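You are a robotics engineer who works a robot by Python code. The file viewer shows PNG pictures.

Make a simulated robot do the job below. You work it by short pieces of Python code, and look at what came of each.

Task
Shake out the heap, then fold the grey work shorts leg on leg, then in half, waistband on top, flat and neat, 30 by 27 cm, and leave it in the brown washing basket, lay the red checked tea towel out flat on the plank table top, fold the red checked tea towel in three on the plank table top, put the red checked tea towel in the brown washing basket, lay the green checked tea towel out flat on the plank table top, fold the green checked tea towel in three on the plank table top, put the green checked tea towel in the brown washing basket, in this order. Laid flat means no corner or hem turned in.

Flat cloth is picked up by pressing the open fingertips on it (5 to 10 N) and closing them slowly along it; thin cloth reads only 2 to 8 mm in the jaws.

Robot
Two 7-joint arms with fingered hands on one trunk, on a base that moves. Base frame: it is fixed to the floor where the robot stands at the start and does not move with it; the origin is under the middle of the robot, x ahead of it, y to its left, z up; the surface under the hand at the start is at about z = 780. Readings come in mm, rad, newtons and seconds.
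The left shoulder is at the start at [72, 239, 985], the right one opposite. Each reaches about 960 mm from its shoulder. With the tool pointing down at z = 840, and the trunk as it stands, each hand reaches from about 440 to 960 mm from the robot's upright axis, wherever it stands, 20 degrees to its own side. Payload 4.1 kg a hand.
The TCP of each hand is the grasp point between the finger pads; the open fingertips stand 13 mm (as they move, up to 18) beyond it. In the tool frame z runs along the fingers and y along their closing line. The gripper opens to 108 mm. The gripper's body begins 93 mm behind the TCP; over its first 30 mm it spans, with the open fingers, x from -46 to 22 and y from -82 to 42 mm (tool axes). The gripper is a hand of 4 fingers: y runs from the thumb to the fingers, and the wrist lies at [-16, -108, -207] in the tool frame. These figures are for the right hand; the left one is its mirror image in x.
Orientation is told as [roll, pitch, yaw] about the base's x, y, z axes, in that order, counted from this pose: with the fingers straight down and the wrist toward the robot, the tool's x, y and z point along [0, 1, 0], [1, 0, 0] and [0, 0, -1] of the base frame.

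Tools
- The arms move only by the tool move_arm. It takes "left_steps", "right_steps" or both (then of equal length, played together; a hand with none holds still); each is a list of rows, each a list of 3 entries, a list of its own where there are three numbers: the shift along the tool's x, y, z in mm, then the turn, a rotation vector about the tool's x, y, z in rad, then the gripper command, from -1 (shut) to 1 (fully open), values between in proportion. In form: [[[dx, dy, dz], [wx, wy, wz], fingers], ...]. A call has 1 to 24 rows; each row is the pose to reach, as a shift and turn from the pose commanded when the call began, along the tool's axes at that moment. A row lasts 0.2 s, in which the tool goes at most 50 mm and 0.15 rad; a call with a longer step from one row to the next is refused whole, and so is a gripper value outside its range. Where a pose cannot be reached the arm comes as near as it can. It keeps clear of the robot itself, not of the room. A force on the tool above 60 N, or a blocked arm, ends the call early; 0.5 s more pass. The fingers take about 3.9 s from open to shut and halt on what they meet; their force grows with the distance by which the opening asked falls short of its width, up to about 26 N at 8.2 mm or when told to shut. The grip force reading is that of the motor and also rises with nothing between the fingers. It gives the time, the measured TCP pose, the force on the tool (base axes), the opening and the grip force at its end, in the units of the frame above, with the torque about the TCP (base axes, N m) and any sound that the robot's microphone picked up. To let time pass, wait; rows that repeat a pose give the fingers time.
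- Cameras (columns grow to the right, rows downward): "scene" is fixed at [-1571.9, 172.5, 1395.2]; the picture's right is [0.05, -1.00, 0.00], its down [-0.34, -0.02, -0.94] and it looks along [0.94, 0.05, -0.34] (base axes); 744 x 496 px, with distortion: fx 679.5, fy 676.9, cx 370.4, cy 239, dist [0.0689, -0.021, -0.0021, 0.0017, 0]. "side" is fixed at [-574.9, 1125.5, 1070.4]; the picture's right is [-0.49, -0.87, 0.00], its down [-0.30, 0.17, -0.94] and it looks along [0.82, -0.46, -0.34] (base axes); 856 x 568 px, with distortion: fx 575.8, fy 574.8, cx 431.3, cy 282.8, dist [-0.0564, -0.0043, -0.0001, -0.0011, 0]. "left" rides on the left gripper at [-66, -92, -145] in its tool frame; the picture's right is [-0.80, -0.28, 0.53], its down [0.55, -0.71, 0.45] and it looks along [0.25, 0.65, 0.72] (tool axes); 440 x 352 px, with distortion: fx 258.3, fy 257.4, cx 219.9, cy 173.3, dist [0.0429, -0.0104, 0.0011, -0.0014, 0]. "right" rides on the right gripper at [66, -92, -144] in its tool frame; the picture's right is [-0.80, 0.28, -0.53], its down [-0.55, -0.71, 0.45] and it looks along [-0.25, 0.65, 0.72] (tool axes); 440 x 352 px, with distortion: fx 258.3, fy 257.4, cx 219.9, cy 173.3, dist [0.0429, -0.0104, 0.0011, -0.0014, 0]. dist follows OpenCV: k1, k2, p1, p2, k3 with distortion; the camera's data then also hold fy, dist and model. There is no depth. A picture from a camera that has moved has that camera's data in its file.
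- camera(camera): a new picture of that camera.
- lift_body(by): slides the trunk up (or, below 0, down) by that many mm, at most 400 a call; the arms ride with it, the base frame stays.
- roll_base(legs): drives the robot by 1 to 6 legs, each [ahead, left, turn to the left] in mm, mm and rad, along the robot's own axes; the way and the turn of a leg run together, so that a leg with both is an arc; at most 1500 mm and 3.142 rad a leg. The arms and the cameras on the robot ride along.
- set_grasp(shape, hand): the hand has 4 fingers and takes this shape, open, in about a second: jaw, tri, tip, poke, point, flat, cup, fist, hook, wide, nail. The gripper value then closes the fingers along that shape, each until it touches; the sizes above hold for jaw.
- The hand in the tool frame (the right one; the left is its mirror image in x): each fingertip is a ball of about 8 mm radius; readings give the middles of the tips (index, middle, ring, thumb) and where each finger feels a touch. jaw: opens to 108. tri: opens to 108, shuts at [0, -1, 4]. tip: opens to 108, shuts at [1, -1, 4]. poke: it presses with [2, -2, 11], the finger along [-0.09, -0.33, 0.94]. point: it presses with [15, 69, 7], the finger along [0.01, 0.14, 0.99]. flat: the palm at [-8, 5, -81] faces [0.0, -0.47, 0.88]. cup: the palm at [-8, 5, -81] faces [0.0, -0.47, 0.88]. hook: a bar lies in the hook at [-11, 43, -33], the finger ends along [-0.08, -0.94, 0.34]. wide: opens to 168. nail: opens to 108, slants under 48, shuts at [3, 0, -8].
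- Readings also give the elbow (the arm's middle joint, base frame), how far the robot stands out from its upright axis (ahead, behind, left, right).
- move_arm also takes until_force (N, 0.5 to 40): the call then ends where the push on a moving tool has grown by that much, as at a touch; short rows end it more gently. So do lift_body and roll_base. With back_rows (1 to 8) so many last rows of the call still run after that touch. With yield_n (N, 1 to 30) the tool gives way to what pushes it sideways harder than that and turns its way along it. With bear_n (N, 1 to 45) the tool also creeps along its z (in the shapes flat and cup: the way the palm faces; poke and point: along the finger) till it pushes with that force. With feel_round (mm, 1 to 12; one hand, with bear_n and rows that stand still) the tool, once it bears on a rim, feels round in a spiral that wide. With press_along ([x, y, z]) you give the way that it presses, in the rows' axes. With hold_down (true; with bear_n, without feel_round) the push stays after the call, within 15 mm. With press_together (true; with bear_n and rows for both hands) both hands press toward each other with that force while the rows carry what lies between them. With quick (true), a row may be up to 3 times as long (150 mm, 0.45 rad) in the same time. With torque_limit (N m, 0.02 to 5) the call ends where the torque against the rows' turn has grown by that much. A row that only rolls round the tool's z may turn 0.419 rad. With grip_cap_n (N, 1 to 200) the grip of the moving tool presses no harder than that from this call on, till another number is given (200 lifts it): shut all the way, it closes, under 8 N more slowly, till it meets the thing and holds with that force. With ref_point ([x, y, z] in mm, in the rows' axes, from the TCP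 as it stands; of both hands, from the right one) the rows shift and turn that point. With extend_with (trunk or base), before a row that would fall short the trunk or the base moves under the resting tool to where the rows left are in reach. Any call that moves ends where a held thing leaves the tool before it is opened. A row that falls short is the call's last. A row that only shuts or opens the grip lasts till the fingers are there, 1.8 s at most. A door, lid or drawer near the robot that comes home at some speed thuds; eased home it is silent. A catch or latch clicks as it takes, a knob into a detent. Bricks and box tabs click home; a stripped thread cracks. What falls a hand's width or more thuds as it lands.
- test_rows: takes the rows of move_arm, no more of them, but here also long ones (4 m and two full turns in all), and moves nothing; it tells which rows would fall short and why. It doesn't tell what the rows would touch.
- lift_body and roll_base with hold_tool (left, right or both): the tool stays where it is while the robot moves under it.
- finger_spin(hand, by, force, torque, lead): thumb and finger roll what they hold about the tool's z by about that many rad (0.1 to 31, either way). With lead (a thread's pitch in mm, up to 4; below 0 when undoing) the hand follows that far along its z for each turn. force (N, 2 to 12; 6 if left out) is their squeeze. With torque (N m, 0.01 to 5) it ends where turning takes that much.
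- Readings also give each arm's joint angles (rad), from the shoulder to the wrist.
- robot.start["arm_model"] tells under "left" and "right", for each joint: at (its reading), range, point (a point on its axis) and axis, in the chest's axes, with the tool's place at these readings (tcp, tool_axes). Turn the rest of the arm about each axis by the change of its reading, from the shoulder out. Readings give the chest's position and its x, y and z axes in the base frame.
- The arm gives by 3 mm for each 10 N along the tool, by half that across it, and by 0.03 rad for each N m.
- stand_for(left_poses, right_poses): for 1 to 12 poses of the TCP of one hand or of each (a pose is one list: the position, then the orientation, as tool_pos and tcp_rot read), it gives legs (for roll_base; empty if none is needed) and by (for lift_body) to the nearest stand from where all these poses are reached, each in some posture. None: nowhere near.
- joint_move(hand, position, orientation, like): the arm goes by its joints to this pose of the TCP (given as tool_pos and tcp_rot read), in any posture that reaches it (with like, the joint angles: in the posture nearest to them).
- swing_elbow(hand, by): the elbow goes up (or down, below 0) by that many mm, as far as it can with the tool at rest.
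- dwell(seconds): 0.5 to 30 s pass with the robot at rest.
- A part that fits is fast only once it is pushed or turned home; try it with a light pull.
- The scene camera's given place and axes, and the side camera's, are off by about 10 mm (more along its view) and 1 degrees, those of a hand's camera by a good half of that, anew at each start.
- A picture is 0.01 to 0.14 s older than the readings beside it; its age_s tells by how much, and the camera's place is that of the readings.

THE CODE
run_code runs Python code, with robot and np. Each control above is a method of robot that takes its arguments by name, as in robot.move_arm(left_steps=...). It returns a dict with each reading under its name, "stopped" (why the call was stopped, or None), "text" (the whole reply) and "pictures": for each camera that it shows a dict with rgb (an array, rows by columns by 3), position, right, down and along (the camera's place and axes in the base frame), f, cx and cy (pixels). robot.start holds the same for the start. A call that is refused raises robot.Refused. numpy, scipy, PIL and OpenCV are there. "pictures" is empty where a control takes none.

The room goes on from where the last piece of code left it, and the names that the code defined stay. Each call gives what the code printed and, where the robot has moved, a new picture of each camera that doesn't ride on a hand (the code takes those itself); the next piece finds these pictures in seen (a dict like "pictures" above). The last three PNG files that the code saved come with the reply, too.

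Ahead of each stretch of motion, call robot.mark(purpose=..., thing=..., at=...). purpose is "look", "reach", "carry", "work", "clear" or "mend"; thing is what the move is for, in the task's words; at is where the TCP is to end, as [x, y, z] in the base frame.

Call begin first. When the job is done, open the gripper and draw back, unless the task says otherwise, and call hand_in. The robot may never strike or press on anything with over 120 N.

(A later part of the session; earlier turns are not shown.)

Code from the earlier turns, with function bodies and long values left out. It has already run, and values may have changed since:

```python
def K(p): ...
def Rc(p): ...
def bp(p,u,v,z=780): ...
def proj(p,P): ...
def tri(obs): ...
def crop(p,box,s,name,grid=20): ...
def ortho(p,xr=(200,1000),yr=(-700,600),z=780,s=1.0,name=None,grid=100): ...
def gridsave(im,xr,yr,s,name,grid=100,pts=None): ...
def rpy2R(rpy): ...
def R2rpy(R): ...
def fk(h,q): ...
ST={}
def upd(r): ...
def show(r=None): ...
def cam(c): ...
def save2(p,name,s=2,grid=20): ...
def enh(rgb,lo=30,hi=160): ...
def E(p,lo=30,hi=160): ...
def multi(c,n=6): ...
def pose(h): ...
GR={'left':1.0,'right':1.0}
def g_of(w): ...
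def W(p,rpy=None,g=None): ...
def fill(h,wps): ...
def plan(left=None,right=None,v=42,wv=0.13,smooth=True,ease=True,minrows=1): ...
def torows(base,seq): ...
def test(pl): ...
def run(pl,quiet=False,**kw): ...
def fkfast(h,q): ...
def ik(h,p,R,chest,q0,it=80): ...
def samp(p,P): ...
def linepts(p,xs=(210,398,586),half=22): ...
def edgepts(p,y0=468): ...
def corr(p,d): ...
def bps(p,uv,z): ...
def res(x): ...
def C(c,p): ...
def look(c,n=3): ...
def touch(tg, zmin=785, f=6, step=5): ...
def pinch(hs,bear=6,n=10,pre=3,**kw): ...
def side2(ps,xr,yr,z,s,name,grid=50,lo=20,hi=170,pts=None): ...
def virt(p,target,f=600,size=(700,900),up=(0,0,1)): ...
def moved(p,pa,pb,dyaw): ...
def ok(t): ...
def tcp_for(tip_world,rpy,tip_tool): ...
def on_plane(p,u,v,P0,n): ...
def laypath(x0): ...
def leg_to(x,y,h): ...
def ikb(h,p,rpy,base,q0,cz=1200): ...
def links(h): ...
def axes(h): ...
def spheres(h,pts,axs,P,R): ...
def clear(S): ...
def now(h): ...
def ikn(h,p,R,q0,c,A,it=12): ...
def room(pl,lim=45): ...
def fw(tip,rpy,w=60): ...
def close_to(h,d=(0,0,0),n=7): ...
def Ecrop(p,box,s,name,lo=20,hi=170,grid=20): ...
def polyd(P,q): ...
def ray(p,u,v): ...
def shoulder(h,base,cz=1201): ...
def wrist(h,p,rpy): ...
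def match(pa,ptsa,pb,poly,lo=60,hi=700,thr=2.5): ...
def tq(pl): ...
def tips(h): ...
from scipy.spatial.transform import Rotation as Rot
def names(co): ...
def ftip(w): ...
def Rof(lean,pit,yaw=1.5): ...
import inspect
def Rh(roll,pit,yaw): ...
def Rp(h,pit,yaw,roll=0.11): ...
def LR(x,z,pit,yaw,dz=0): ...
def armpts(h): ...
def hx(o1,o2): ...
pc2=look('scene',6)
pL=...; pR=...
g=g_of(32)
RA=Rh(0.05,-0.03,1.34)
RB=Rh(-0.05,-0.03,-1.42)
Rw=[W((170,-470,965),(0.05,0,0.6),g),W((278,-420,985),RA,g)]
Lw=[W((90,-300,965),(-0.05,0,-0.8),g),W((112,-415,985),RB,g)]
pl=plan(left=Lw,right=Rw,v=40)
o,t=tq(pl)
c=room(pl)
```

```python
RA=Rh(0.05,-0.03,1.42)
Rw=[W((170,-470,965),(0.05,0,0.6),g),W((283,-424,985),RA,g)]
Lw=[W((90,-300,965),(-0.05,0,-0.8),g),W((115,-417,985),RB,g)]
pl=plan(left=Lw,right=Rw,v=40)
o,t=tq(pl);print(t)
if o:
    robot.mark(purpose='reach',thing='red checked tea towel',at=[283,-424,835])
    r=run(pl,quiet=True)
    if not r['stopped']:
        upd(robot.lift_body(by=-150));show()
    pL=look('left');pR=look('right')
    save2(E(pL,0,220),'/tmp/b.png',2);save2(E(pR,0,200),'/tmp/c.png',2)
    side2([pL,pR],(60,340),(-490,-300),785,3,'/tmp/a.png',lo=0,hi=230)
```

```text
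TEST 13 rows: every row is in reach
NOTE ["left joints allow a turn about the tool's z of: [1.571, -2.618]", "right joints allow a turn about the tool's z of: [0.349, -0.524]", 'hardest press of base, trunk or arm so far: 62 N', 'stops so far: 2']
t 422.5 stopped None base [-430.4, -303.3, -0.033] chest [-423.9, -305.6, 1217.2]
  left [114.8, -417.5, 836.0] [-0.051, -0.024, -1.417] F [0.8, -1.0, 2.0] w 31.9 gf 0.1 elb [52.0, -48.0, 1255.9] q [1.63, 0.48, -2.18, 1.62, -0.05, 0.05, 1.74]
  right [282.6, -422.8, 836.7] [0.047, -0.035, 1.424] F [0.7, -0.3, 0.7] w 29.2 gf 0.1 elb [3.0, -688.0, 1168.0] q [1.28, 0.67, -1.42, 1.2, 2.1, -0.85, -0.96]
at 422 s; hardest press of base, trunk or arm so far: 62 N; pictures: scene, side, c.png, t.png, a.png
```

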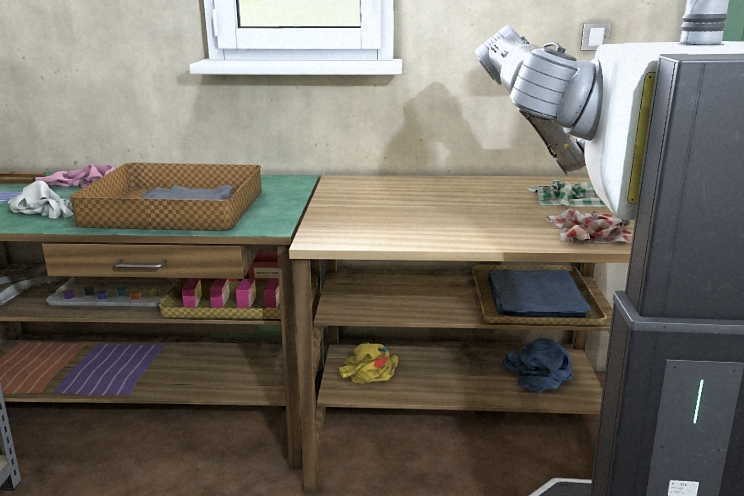

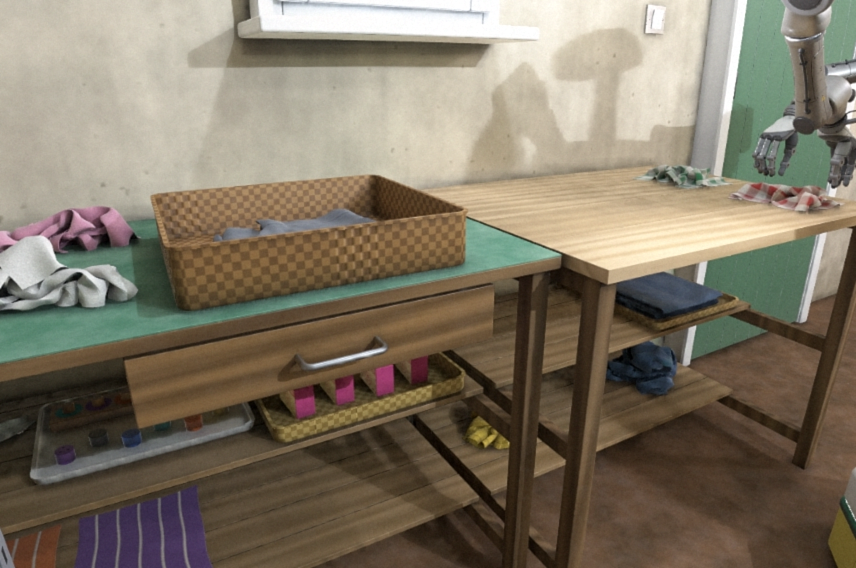

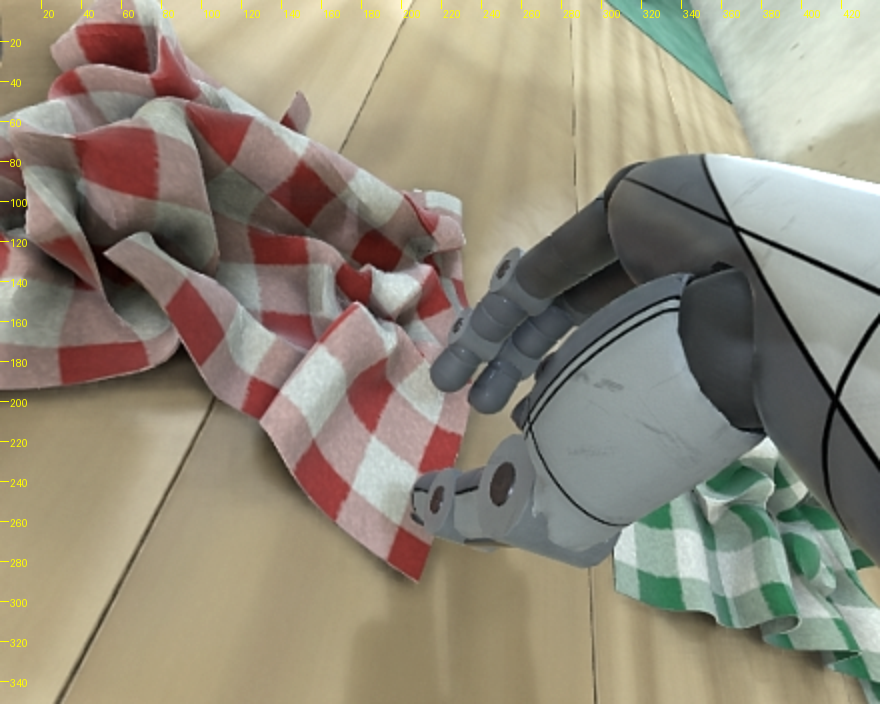

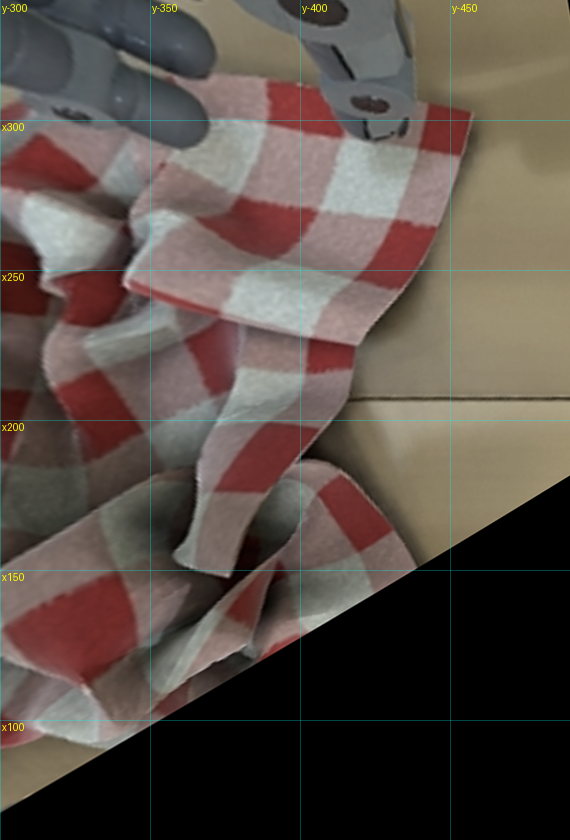

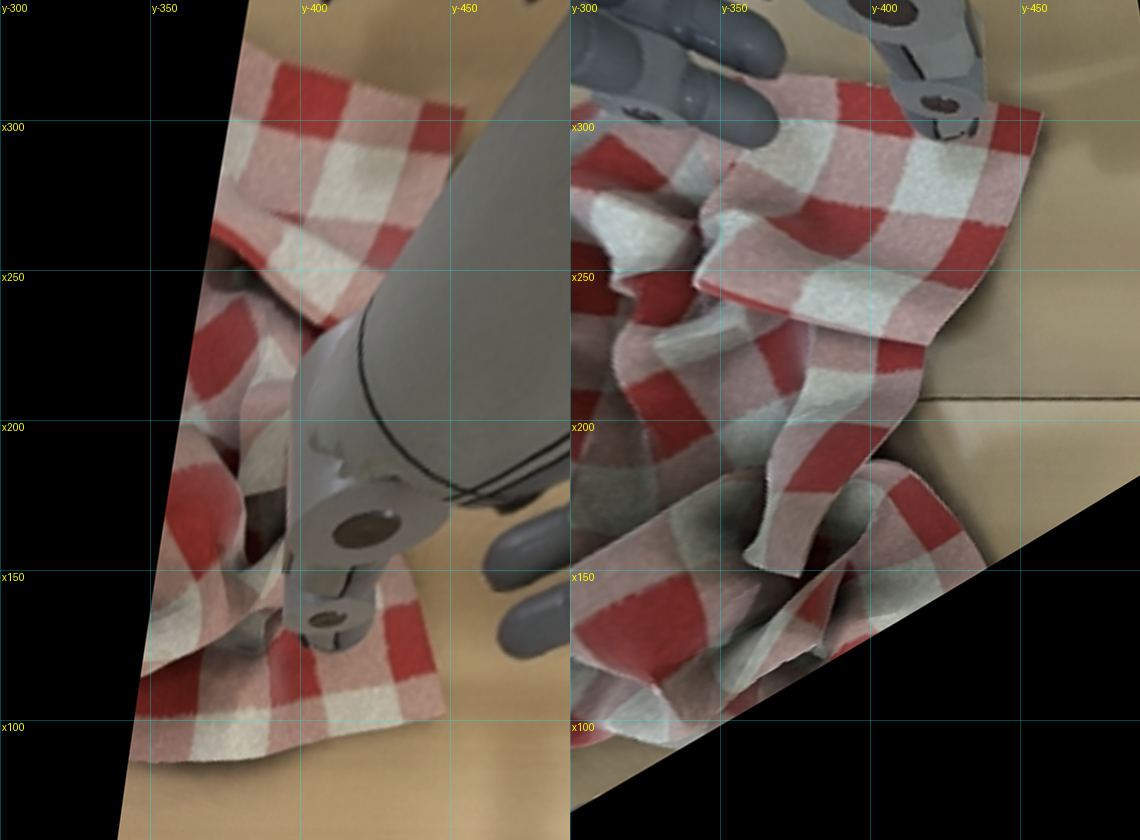

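```python
pl=plan(left=[W((110,-415,812),Rh(-0.05,-0.03,-1.52),g_of(29))],right=[W((284,-420,812),RA,g_of(32))],v=12)
robot.mark(purpose='reach',thing='red checked tea towel',at=[284,-420,796])
run(pl,quiet=True)
touch({'left':None,'right':None},zmin=790,f=6,step=4)
pinch(['left','right'],bear=7,n=8,pre=3)
pL=look('left');pR=look('right')
Ecrop(pL,(140,120,400,330),4,'/tmp/b.png',lo=0,hi=220);Ecrop(pR,(80,100,340,310),4,'/tmp/c.png',lo=0,hi=200)
```

```text
NOTE ["left joints allow a turn about the tool's z of: [1.571, -2.793]", "right joints allow a turn about the tool's z of: [0.349, -0.524]", 'hardest press of base, trunk or arm so far: 62 N', 'stops so far: 2']
t 425.6 stopped stopped in row 6 (right hand): the force on the tool changed by as much as was asked; the commanded pose now lies on the row's line, as far along as the tool got base [-430.4, -303.3, -0.033] chest [-423.7, -305.5, 1217.2]
  left [110.6, -414.6, 794.9] [-0.047, -0.028, -1.52] F [-0.6, -2.4, 1.5] w 29.2 gf 0.0 elb [52.0, -48.0, 1214.0] q [1.53, 0.45, -2.15, 1.52, -0.09, 0.13, 1.63]
  right [284.6, -420.7, 794.9] [0.052, -0.026, 1.421] F [-0.2, -1.4, 1.9] w 30.2 gf 0.0 elb [3.0, -670.0, 1137.0] q [1.22, 0.6, -1.39, 1.1, 2.07, -0.86, -1.01]
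NOTE ["left joints allow a turn about the tool's z of: [1.571, -2.967]", "right joints allow a turn about the tool's z of: [0.349, -0.349]", 'hardest press of base, trunk or arm so far: 62 N', 'stops so far: 2', "stopped in row 6 (right hand): the force on the tool changed by as much as was asked; the commanded pose now lies on the row's line, as far along as the tool got"]
t 427.5 stopped stopped in row 5 (right hand): the held thing left the tool; the commanded pose is now the measured one base [-430.4, -303.3, -0.033] chest [-424.4, -305.3, 1217.4]
  left [110.3, -415.7, 793.0] [-0.047, -0.03, -1.52] F [0.4, -1.1, 4.9] w 14.0 gf 8.9 elb [52.0, -49.0, 1212.0] q [1.52, 0.44, -2.15, 1.51, -0.09, 0.13, 1.63]
  right [284.4, -419.8, 793.6] [0.051, -0.03, 1.421] F [0.2, -1.3, 5.2] w 21.1 gf 0.0 elb [3.0, -669.0, 1135.0] q [1.22, 0.6, -1.38, 1.09, 2.07, -0.86, -1.01]
['left_fingertips: [[-7.7, 10.6, 4.0], [10.2, 11.6, 2.1], [26.6, 11.7, 1.0], [-1.5, -5.7, -0.6]]', 'right_fingertips: [[8.2, 19.0, 4.5], [-9.9, 18.2, 4.5], [-27.6, 20.1, -0.5], [0.5, -16.3, 1.6]]', "left joints allow a turn about the tool's z of: [1.396, -2.967]", "right joints allow a turn about the tool's z of: [0.349, -0.349]", 'hardest press of base, trunk or arm so far: 62 N', 'stops so far: 2', 'stopped in row 5 (right hand): the held thing left the tool; the commanded pose is now the measured one']
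at 428 s; hardest press of base, trunk or arm so far: 62 N; pictures: scene, side, b.png, c.png
```

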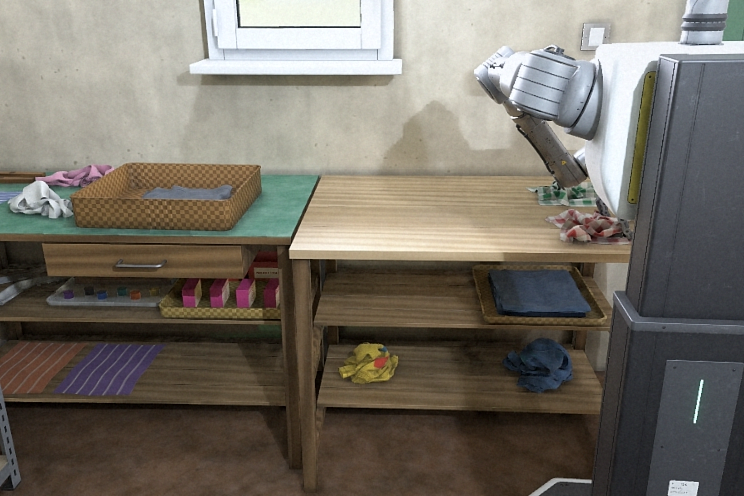

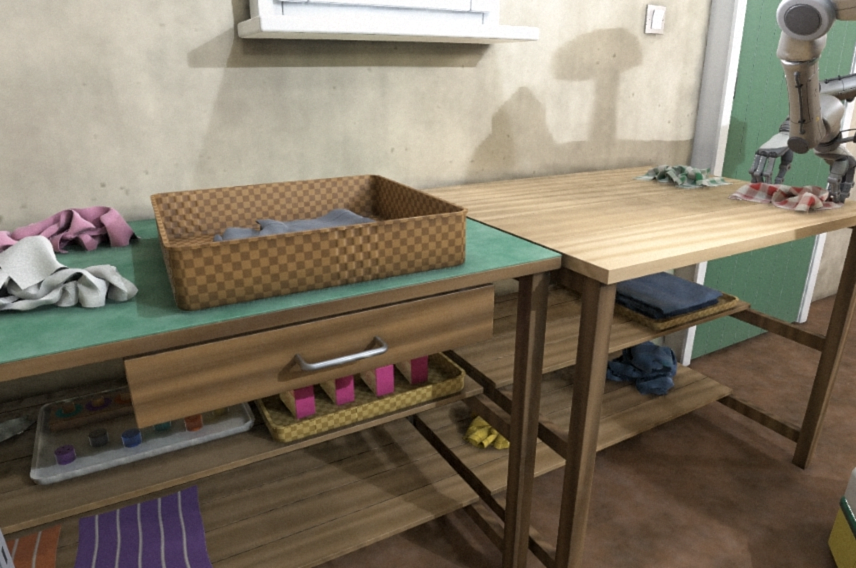

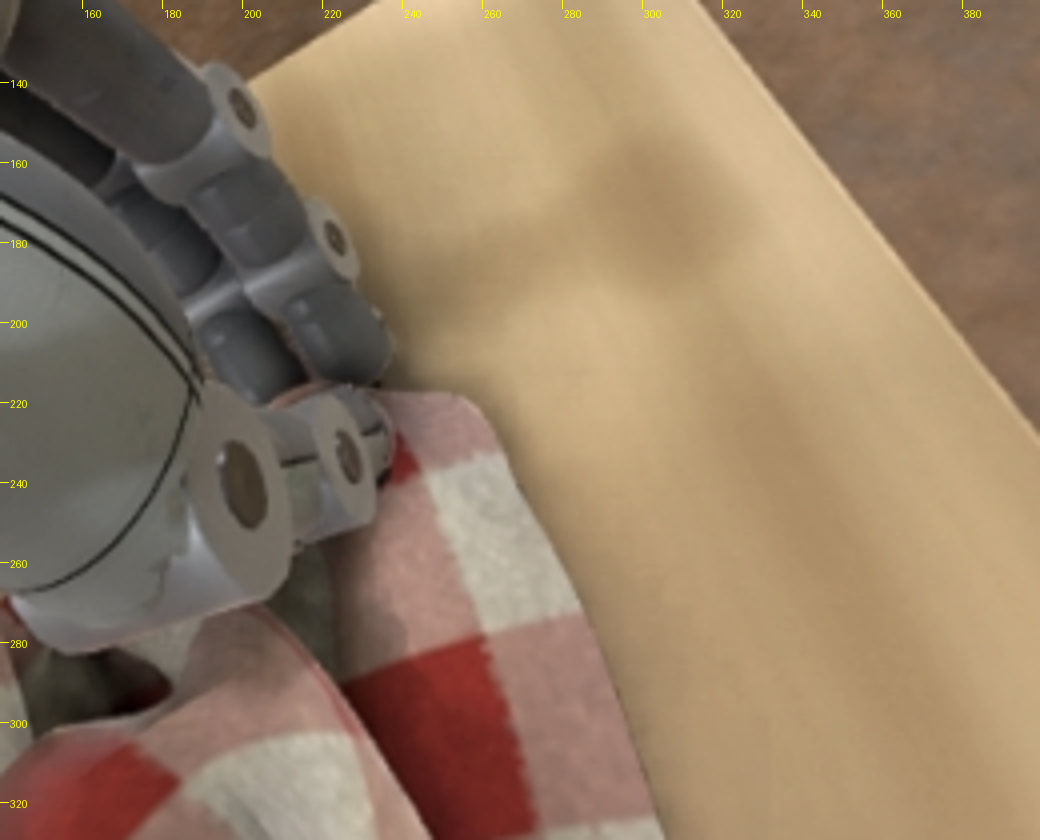

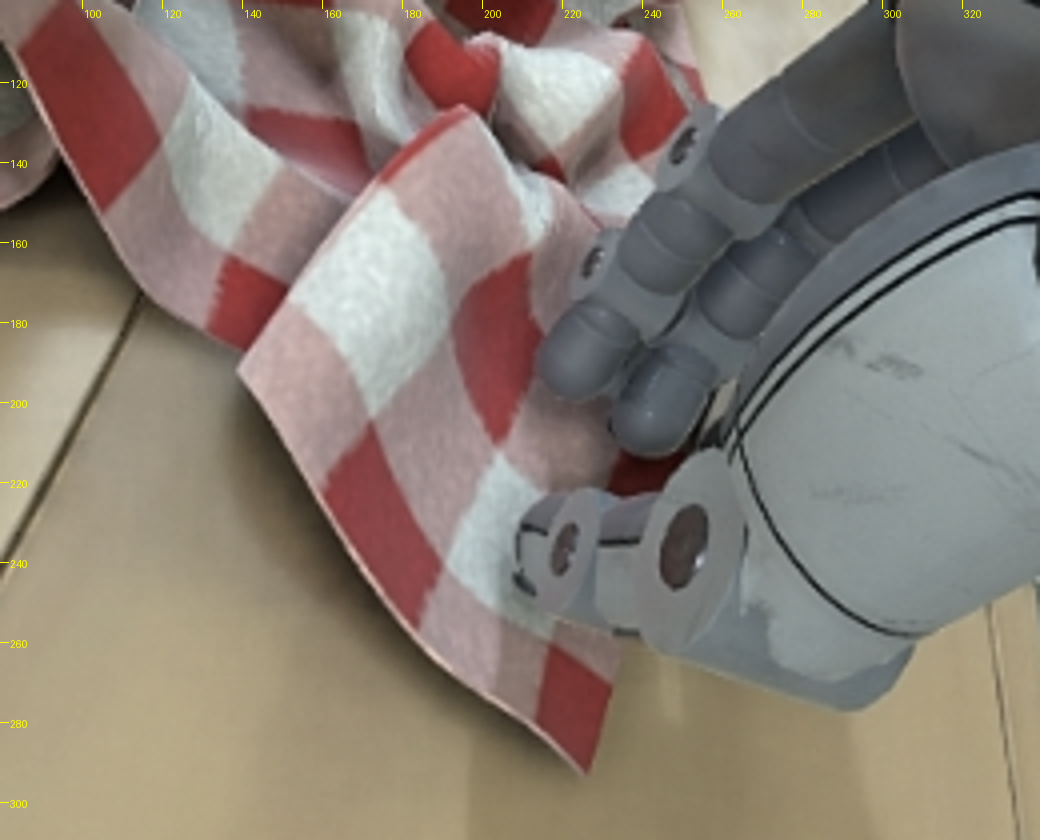

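```python
print('A',bp(pR,226,292,786).round(1),'edge',bp(pR,186,259,788).round(1),'far',bp(pR,235,262,785).round(1))
print(tips('right').round(1),tips('left').round(1),sep='\n');print({k:v for k,v in ST.items() if 'touch' in k or 'grip' in k})
print(GR,pose('right')[0],pose('left')[0]);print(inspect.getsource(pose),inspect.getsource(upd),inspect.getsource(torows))
```

```text
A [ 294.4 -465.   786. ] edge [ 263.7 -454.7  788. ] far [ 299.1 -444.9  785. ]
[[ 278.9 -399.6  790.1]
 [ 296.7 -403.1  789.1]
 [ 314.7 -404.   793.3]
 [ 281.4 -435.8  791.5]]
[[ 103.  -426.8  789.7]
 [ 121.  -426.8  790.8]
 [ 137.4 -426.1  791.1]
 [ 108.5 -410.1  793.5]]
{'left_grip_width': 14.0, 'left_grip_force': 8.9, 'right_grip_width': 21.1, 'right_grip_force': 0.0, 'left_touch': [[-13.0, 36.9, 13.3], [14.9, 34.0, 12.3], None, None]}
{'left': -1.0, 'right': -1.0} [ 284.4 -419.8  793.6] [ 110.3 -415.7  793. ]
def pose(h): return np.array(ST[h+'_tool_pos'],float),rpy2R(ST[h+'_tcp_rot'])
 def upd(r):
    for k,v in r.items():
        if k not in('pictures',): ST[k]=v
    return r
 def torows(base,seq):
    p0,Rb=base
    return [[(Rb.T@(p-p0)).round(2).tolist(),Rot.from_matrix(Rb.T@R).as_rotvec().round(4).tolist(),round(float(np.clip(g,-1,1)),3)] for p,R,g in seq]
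at 428 s; hardest press of base, trunk or arm so far: 62 N; pictures: none, as the robot has not moved
```

```python
RA=Rh(0.03,-0.085,1.36);g=g_of(32);p,R=pose('right')
seq=[(p+[0,0,7],R,g_of(24)),(np.array([282.5,-424,803]),RA,g),(np.array([281,-429,803.]),RA,g),(np.array([281,-429,802.]),RA,g)]
robot.mark(purpose='mend',thing='red checked tea towel',at=[281,-429,794])
run({'right':seq},quiet=True)
touch({'right':None},zmin=790,f=6,step=3)
print(tips('right').round(1),ST['right_touch'])
GR['left']=g_of(12)
pinch(['left','right'],bear=7,n=8,pre=3)
pL=look('left');pR=look('right')
Ecrop(pL,(140,120,400,330),4,'/tmp/b.png',lo=0,hi=220);Ecrop(pR,(80,100,340,310),4,'/tmp/c.png',lo=0,hi=200)
```

```text
NOTE ["right joints allow a turn about the tool's z of: [0.349, -0.524]", 'hardest press of base, trunk or arm so far: 62 N', 'stops so far: 2']
t 430.2 stopped stopped in row 4 (right hand): the force on the tool changed by as much as was asked; the commanded pose now lies on the row's line, as far along as the tool got base [-430.4, -303.3, -0.033] chest [-424.2, -305.6, 1217.3]
  left [110.1, -415.4, 794.1] [-0.047, -0.03, -1.52] F [0.4, -1.2, 2.4] w 8.1 gf 0.6 elb [52.0, -49.0, 1213.0] q [1.52, 0.44, -2.15, 1.52, -0.09, 0.13, 1.63]
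  right [280.7, -429.6, 796.3] [0.028, -0.084, 1.36] F [-0.5, -0.4, 4.9] w 30.6 gf 0.0 elb [-9.0, -698.0, 1134.0] q [1.18, 0.67, -1.37, 1.2, 2.06, -0.76, -0.96]
NOTE ["right joints allow a turn about the tool's z of: [0.349, -0.524]", 'hardest press of base, trunk or arm so far: 62 N', 'stops so far: 2', "stopped in row 4 (right hand): the force on the tool changed by as much as was asked; the commanded pose now lies on the row's line, as far along as the tool got"]
Traceback (most recent call last):
  File "code197", line 6, in <module>
    print(tips('right').round(1),ST['right_touch'])
                                 ~~^^^^^^^^^^^^^^^
KeyError: 'right_touch'
at 430 s; hardest press of base, trunk or arm so far: 62 N; pictures: scene, side
```

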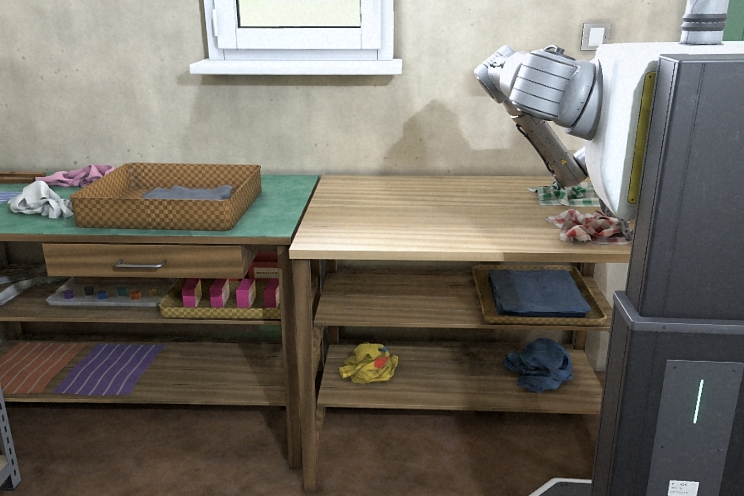

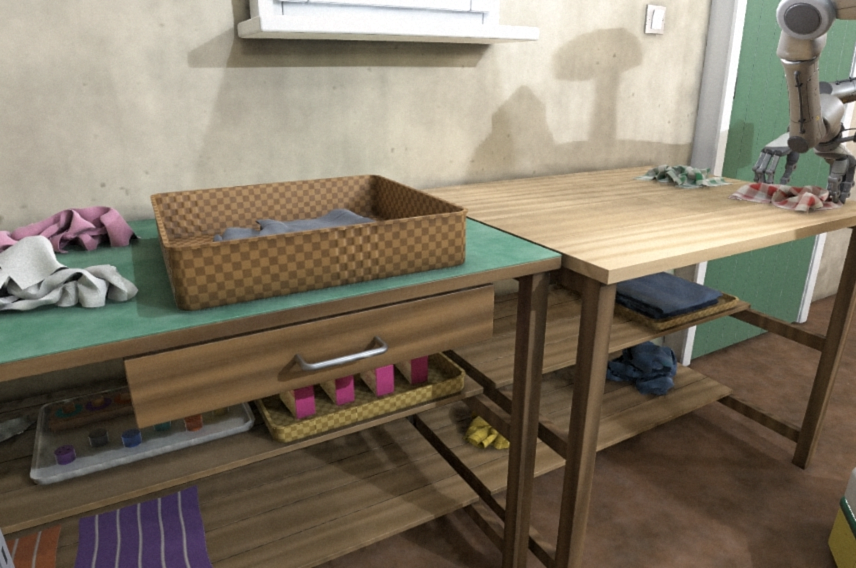

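```python
print(tips('right').round(1),ST.get('right_touch'))
pR=look('right');Ecrop(pR,(100,130,300,310),4,'/tmp/a.png',lo=0,hi=200)
GR['left']=g_of(7)
robot.mark(purpose='reach',thing='red checked tea towel',at=[281,-429,794])
pinch(['left','right'],bear=7,n=8,pre=3)
pL=look('left');pR=look('right')
Ecrop(pL,(140,120,400,330),4,'/tmp/b.png',lo=0,hi=220);Ecrop(pR,(100,130,300,310),4,'/tmp/c.png',lo=0,hi=200)
```

```text
[[ 278.2 -404.3  794.4]
 [ 295.4 -407.5  793.1]
 [ 313.3 -412.1  797.6]
 [ 277.6 -453.4  791.3]] None
t 433.5 stopped stopped in row 7 (right hand): the held thing left the tool; the commanded pose is now the measured one base [-430.4, -303.3, -0.033] chest [-424.6, -305.1, 1217.3]
  left [110.5, -415.9, 794.8] [-0.047, -0.03, -1.52] F [0.5, -0.6, 1.2] w 3.0 gf 0.1 elb [52.0, -49.0, 1213.0] q [1.53, 0.44, -2.15, 1.52, -0.08, 0.13, 1.63]
  right [281.0, -427.2, 793.9] [0.028, -0.086, 1.36] F [0.4, 0.8, 6.2] w 14.6 gf 0.0 elb [-9.0, -696.0, 1131.0] q [1.18, 0.66, -1.36, 1.19, 2.05, -0.76, -0.97]
['left_fingertips: [[-8.7, 8.9, 4.6], [10.3, 9.9, 3.1], [27.3, 10.7, 0.7], [-0.6, -10.9, 3.9]]', 'right_fingertips: [[9.5, 14.6, 3.6], [-9.5, 16.2, 5.3], [-26.2, 15.8, -0.2], [1.5, -10.4, 2.0]]', "left joints allow a turn about the tool's z of: [1.571, -2.967]", "right joints allow a turn about the tool's z of: [0.349, -0.524]", 'hardest press of base, trunk or arm so far: 62 N', 'stops so far: 2', 'stopped in row 7 (right hand): the held thing left the tool; the commanded pose is now the measured one']
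at 434 s; hardest press of base, trunk or arm so far: 62 N; pictures: scene, side, a.png, b.png, c.png
```

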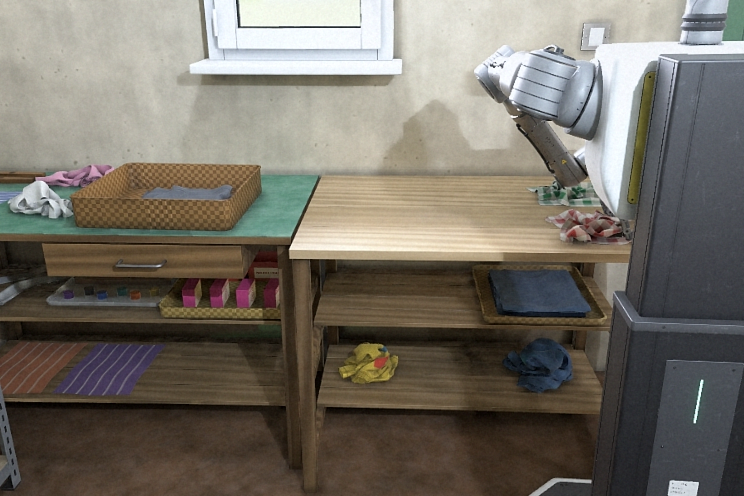

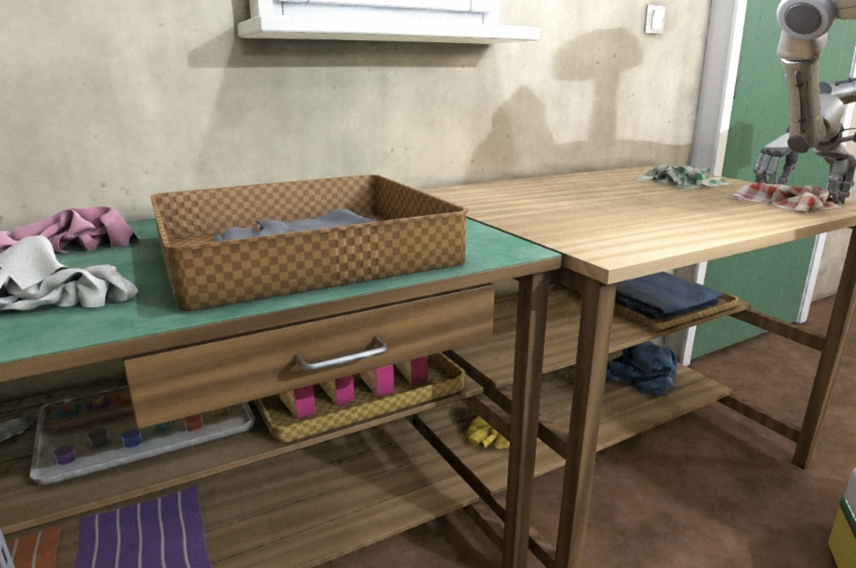

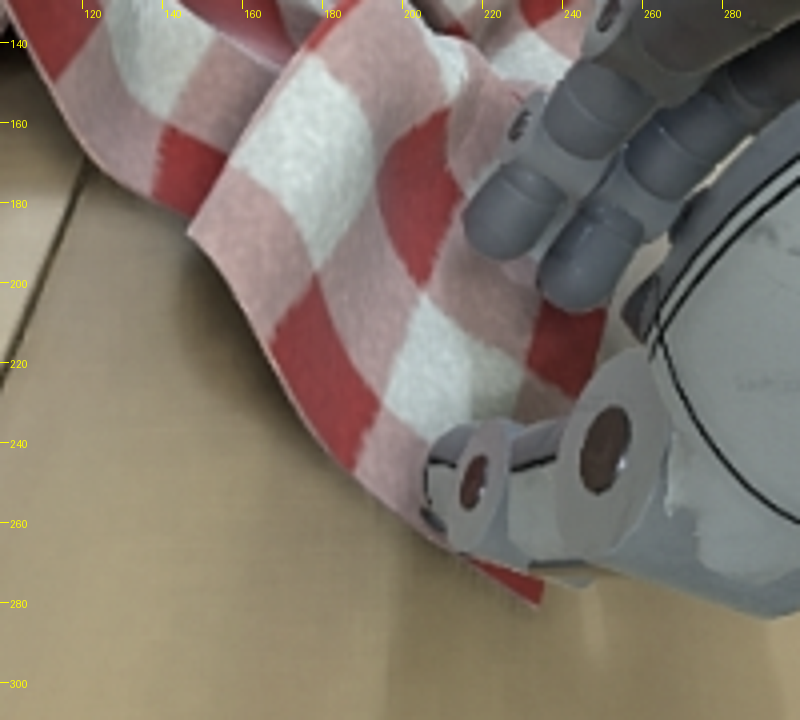

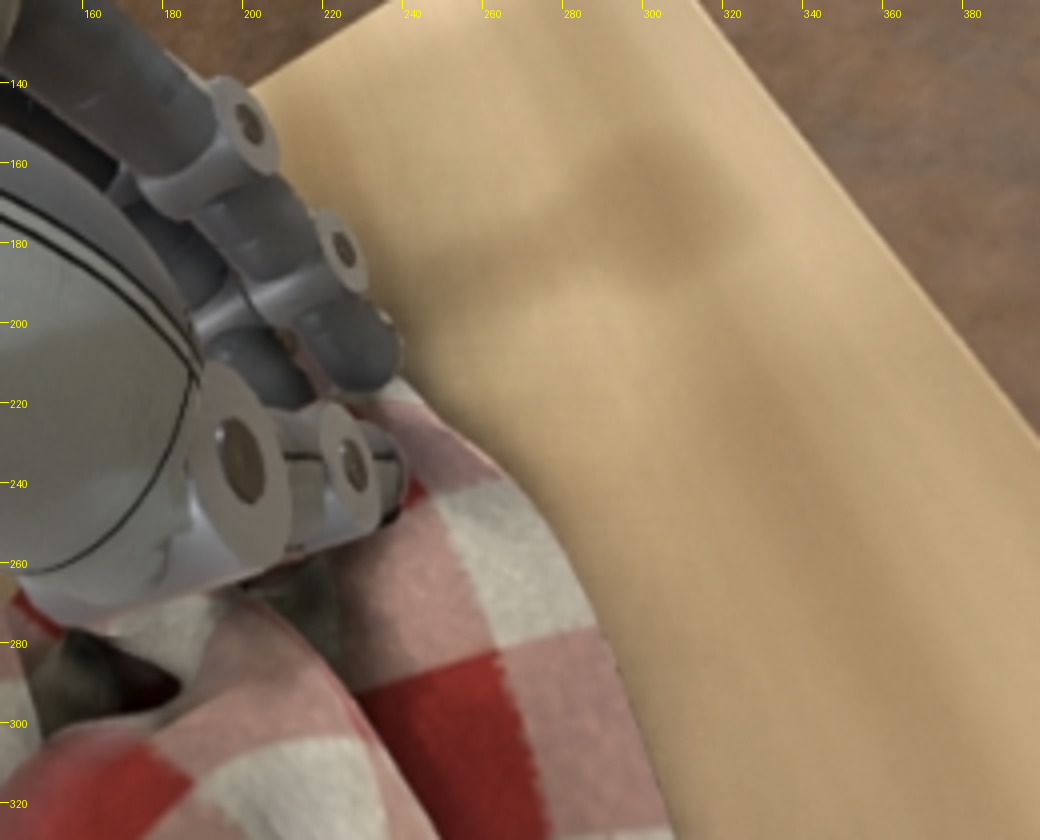

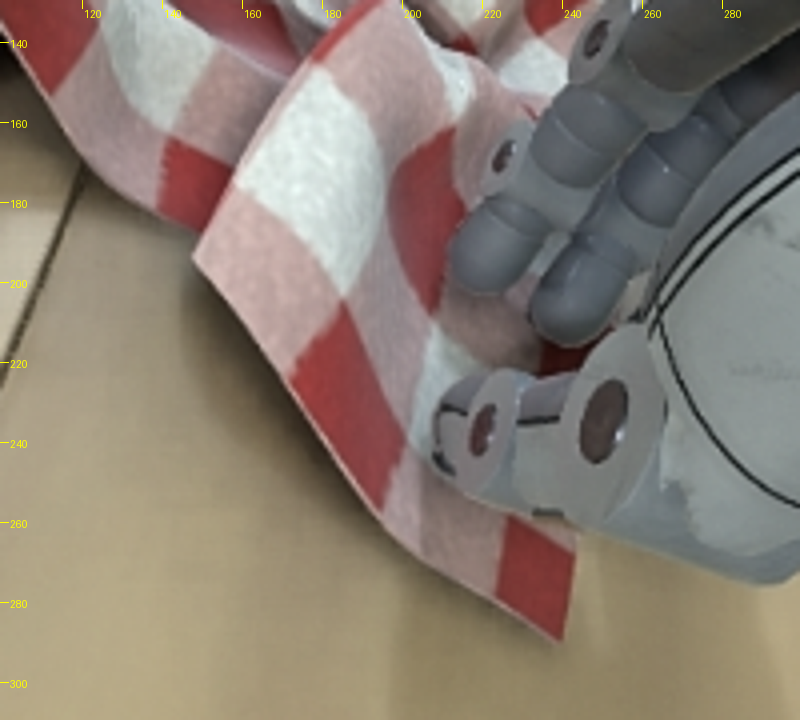

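```python
g=g_of(44);pl={}
for h in ('left','right'):
    p,R=pose(h);w0=ST[h+'_grip_width']
    pl[h]=[(p+[0,0,8],R,g_of(max(w0,4))),(p+[0,0,14],R,g)]+[(p+[0,0,16],R,g)]*5
robot.mark(purpose='mend',thing='red checked tea towel',at=[281,-427,810])
run(pl)
print(ST['left_fingertips'],ST['right_fingertips'])
pL=look('left');pR=look('right')
side2([pL,pR],(70,330),(-500,-330),785,3.4,'/tmp/a.png',lo=0,hi=230,grid=20)
```

```text
t 435.5 stopped None base [-430.4, -303.3, -0.033] chest [-423.7, -305.6, 1217.3]
  left [110.9, -416.6, 810.2] [-0.047, -0.03, -1.52] F [1.6, -1.7, -0.2] w 44.2 gf 0.0 elb [52.0, -49.0, 1228.0] q [1.56, 0.46, -2.16, 1.54, -0.08, 0.13, 1.64]
  right [280.4, -429.0, 806.9] [0.03, -0.086, 1.36] F [-0.6, 0.8, -0.2] w 40.8 gf 0.1 elb [-10.0, -702.0, 1140.0] q [1.19, 0.69, -1.37, 1.23, 2.05, -0.76, -0.94]
NOTE ["left joints allow a turn about the tool's z of: [1.571, -2.793]", "right joints allow a turn about the tool's z of: [0.349, -0.524]", 'hardest press of base, trunk or arm so far: 62 N', 'stops so far: 2']
[[-8.8, 30.7, 4.1], [9.7, 29.7, 4.2], [28.6, 30.0, 0.5], [3.1, -30.5, 2.0]] [[9.2, 29.0, 5.2], [-10.1, 29.9, 3.8], [-28.6, 29.9, 0.1], [-3.0, -29.9, 2.6]]
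at 436 s; hardest press of base, trunk or arm so far: 62 N; pictures: scene, side, t.png, a.png
```

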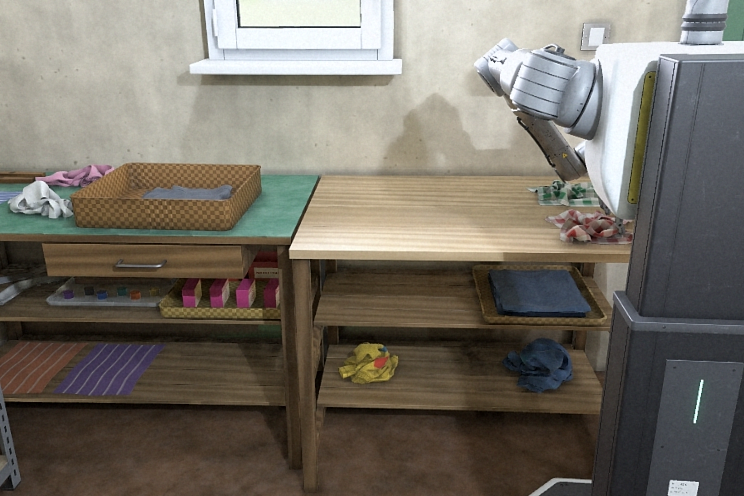

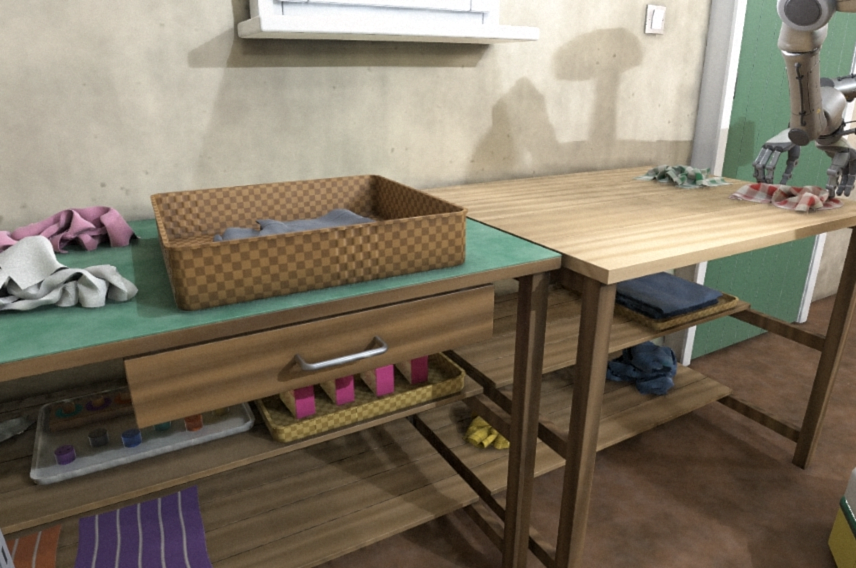

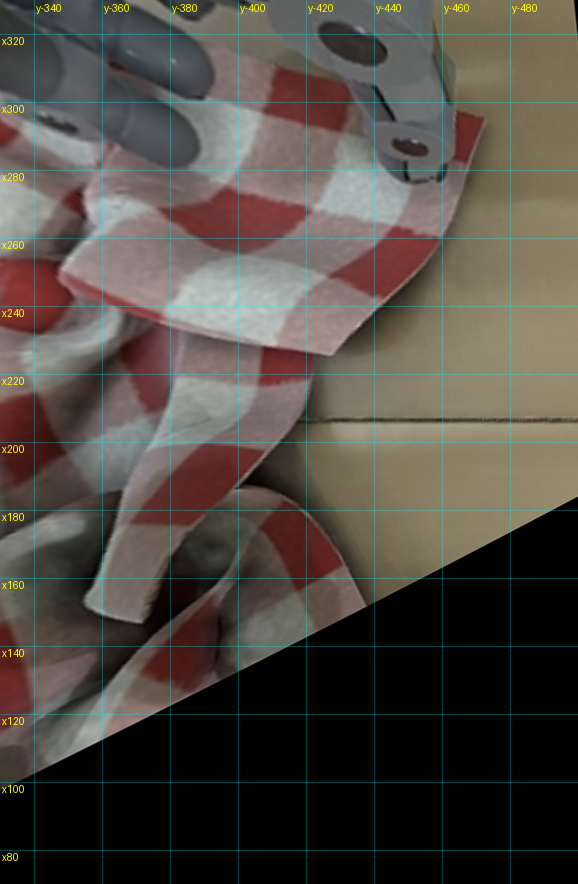

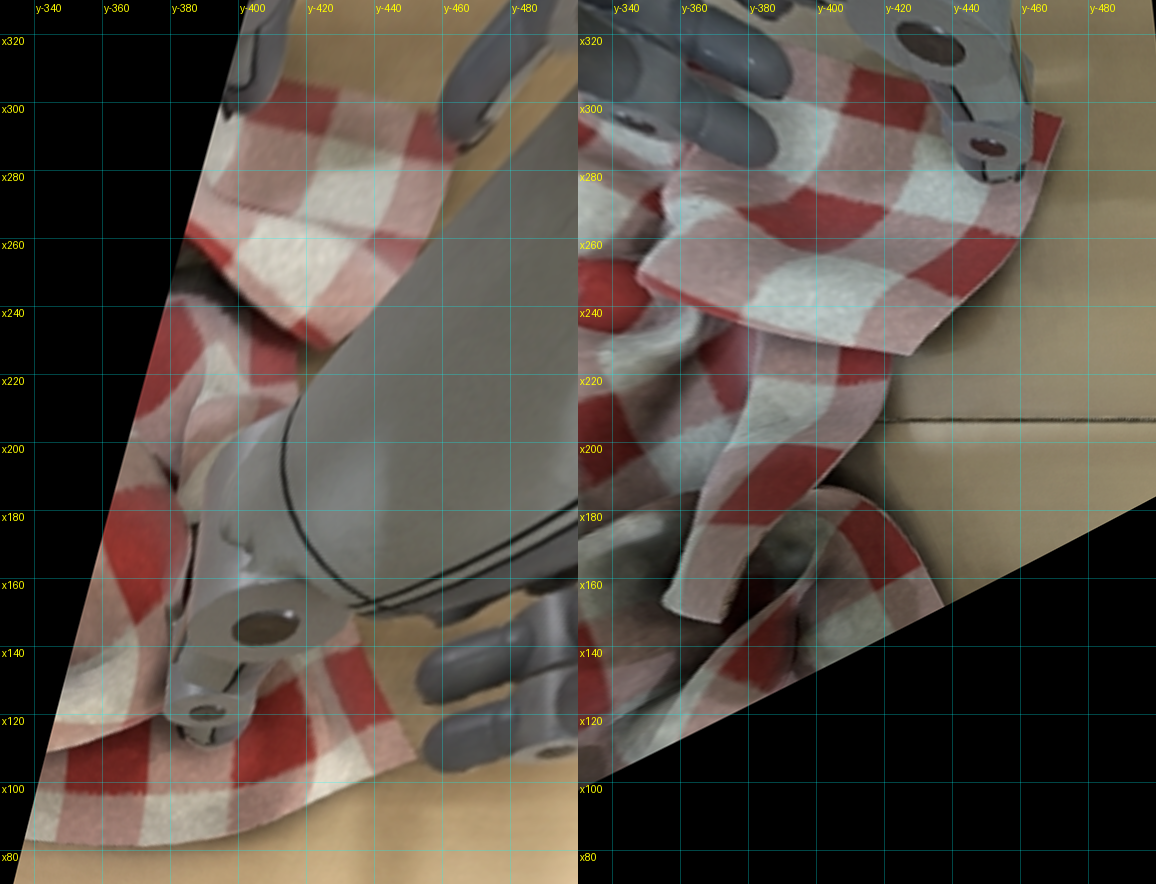

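```python
def tpinch(hs,w0,bear=8,lead=5.5,pmax=0.22,pre=3,step=4):
    ws=list(np.arange(w0-step,11.9,-step));rows={}
    for h in hs:
        p,R=pose(h);pit0=-ST[h+'_tcp_rot'][1];rr=[[[0,0,0],[0,0,0],g_of(w0)]]*pre
        for w in ws+[0,0]:
            d=max(0,min(pmax,lead/(max(w,10)+16))-pit0)
            # turn about tool x that lowers the thumb
            ax=R.T@(Rot.from_euler('z',ST[h+'_tcp_rot'][2]).as_matrix()@np.array([0,-d,0]))
            rr=rr+[[[0,0,0],ax.round(4).tolist(),g_of(w)]]
        rows[h+'_steps']=rr
    r=upd(robot.move_arm(**rows,bear_n=bear))
    for h in hs: GR[h]=-1.
    show();print([l for l in r['text'].split('\n') if 'fingertips' in l or 'touch' in l or not any(l.startswith(k) for k in('left_','right_','time_s','trunk travel','robot x','stands out','chest ','left joints','right joints'))])
    return r
pl=plan(left=[W((109,-410,806),Rh(-0.03,-0.09,-1.27))],right=[W((282,-427,804),Rh(0.03,-0.09,1.34))],v=10,wv=0.1)
robot.mark(purpose='reach',thing='red checked tea towel',at=[282,-427,794])
run(pl,quiet=True)
touch({'right':None},zmin=790,f=6,step=3)
tpinch(['right'],44)
pR=look('right');Ecrop(pR,(100,130,300,310),4,'/tmp/c.png',lo=0,hi=200)
```

```text
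NOTE ["left joints allow a turn about the tool's z of: [1.92, -2.618]", "right joints allow a turn about the tool's z of: [0.349, -0.524]", 'hardest press of base, trunk or arm so far: 62 N', 'stops so far: 2']
t 438.4 stopped stopped in row 5 (right hand): the force on the tool changed by as much as was asked; the commanded pose now lies on the row's line, as far along as the tool got base [-430.4, -303.3, -0.033] chest [-423.9, -305.5, 1217.2]
  left [109.0, -410.0, 805.8] [-0.028, -0.091, -1.274] F [-0.2, -2.2, 0.8] w 44.2 gf 0.1 elb [48.0, -16.0, 1209.0] q [1.49, 0.52, -2.1, 1.69, -0.07, -0.17, 1.72]
  right [282.8, -426.8, 796.5] [0.031, -0.084, 1.342] F [1.7, -0.4, 2.0] w 43.4 gf 0.1 elb [-9.0, -697.0, 1132.0] q [1.18, 0.66, -1.36, 1.2, 2.03, -0.75, -0.93]
NOTE ["right joints allow a turn about the tool's z of: [0.349, -0.524]", 'hardest press of base, trunk or arm so far: 62 N', 'stops so far: 2', "stopped in row 5 (right hand): the force on the tool changed by as much as was asked; the commanded pose now lies on the row's line, as far along as the tool got"]
t 441.5 stopped None base [-430.4, -303.3, -0.033] chest [-424.8, -305.6, 1217.3]
  left [108.9, -410.0, 806.0] [-0.028, -0.091, -1.274] F [-0.3, -3.0, 2.1] w 44.2 gf 0.1 elb [48.0, -16.0, 1208.0] q [1.49, 0.52, -2.1, 1.69, -0.07, -0.17, 1.72]
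  right [282.2, -427.3, 795.2] [0.031, -0.211, 1.344] F [0.6, -2.6, 6.0] w 0.0 gf 0.1 elb [-23.0, -708.0, 1108.0] q [1.09, 0.67, -1.23, 1.18, 2.1, -0.77, -1.08]
['left_fingertips: [[-8.8, 30.7, 4.1], [9.7, 29.7, 4.2], [28.6, 30.0, 0.5], [3.1, -30.5, 2.0]]', 'right_fingertips: [[8.8, 5.1, 5.2], [-9.4, 4.1, 4.5], [-27.7, 1.9, 0.2], [1.3, -8.7, 3.3]]', 'hardest press of base, trunk or arm so far: 62 N', 'stops so far: 2']
at 442 s; hardest press of base, trunk or arm so far: 62 N; pictures: scene, side, c.png
```

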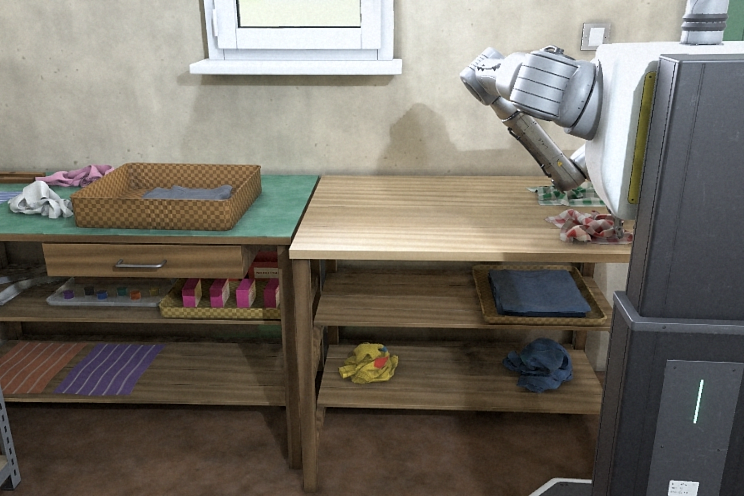

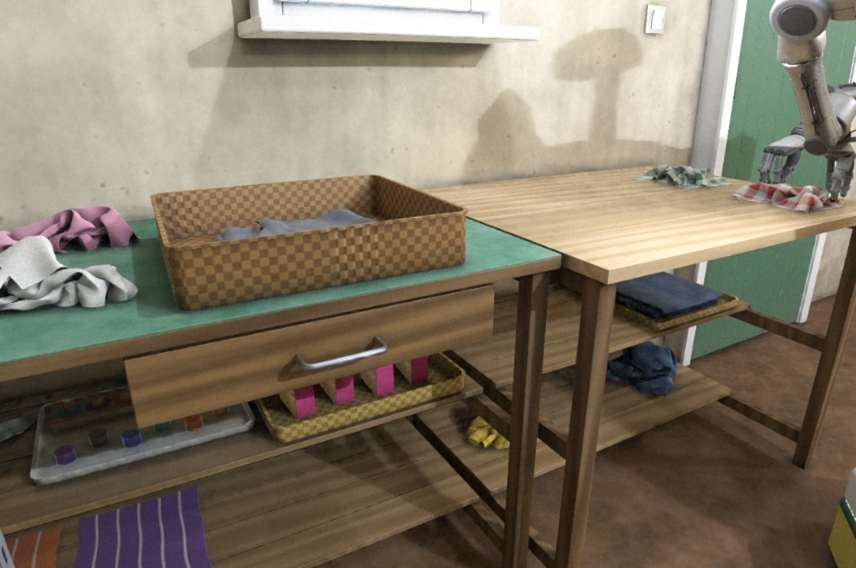

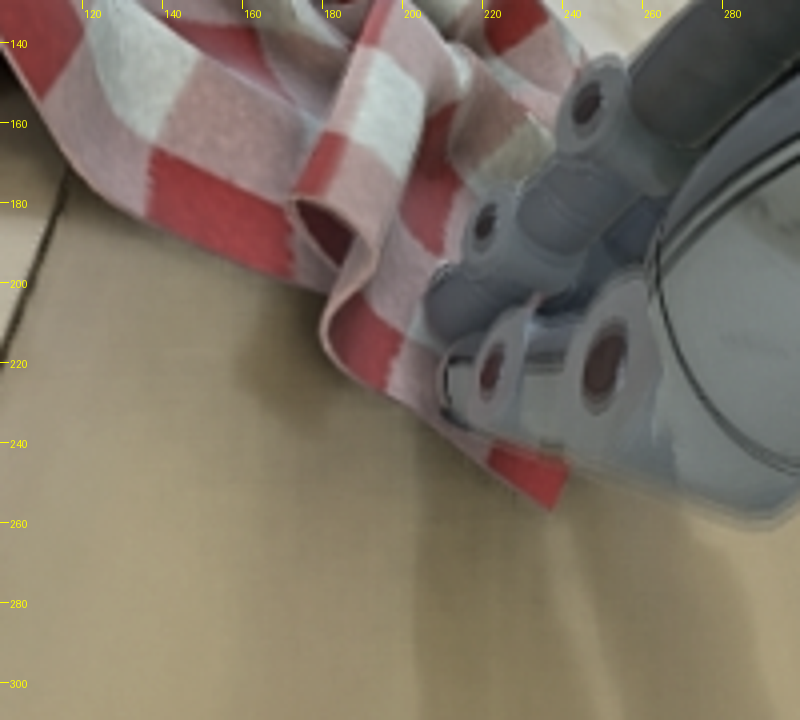

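```python
p,R=pose('right')
seq=[(p+np.array([58,-42,0])*k/8,R,-1.0) for k in range(1,9)]
robot.mark(purpose='mend',thing='red checked tea towel',at=[340,-469,795])
r=run({'right':seq},bear_n=5)
pL=look('left');pR=look('right')
save2(E(pR,0,200),'/tmp/c.png',2)
side2([pL,pR],(70,390),(-530,-330),785,2.8,'/tmp/a.png',lo=0,hi=230,grid=20)
```

```text
t 444.2 stopped None base [-430.4, -303.3, -0.033] chest [-425.3, -304.4, 1217.4]
  left [108.5, -409.3, 806.3] [-0.028, -0.091, -1.274] F [-0.4, -3.8, 1.2] w 44.2 gf 0.0 elb [48.0, -16.0, 1208.0] q [1.49, 0.52, -2.1, 1.69, -0.07, -0.17, 1.72]
  right [342.7, -466.5, 791.9] [0.03, -0.222, 1.346] F [-0.9, 0.3, 9.0] w 0.0 gf 26.4 elb [11.0, -601.0, 1106.0] q [1.17, 0.39, -0.97, 0.42, 2.1, -1.15, -1.48]
NOTE ["right joints allow a turn about the tool's z of: [1.047, 0.0]", 'hardest press of base, trunk or arm so far: 62 N', 'stops so far: 2']
at 444 s; hardest press of base, trunk or arm so far: 62 N; pictures: scene, side, c.png, t.png, a.png
```

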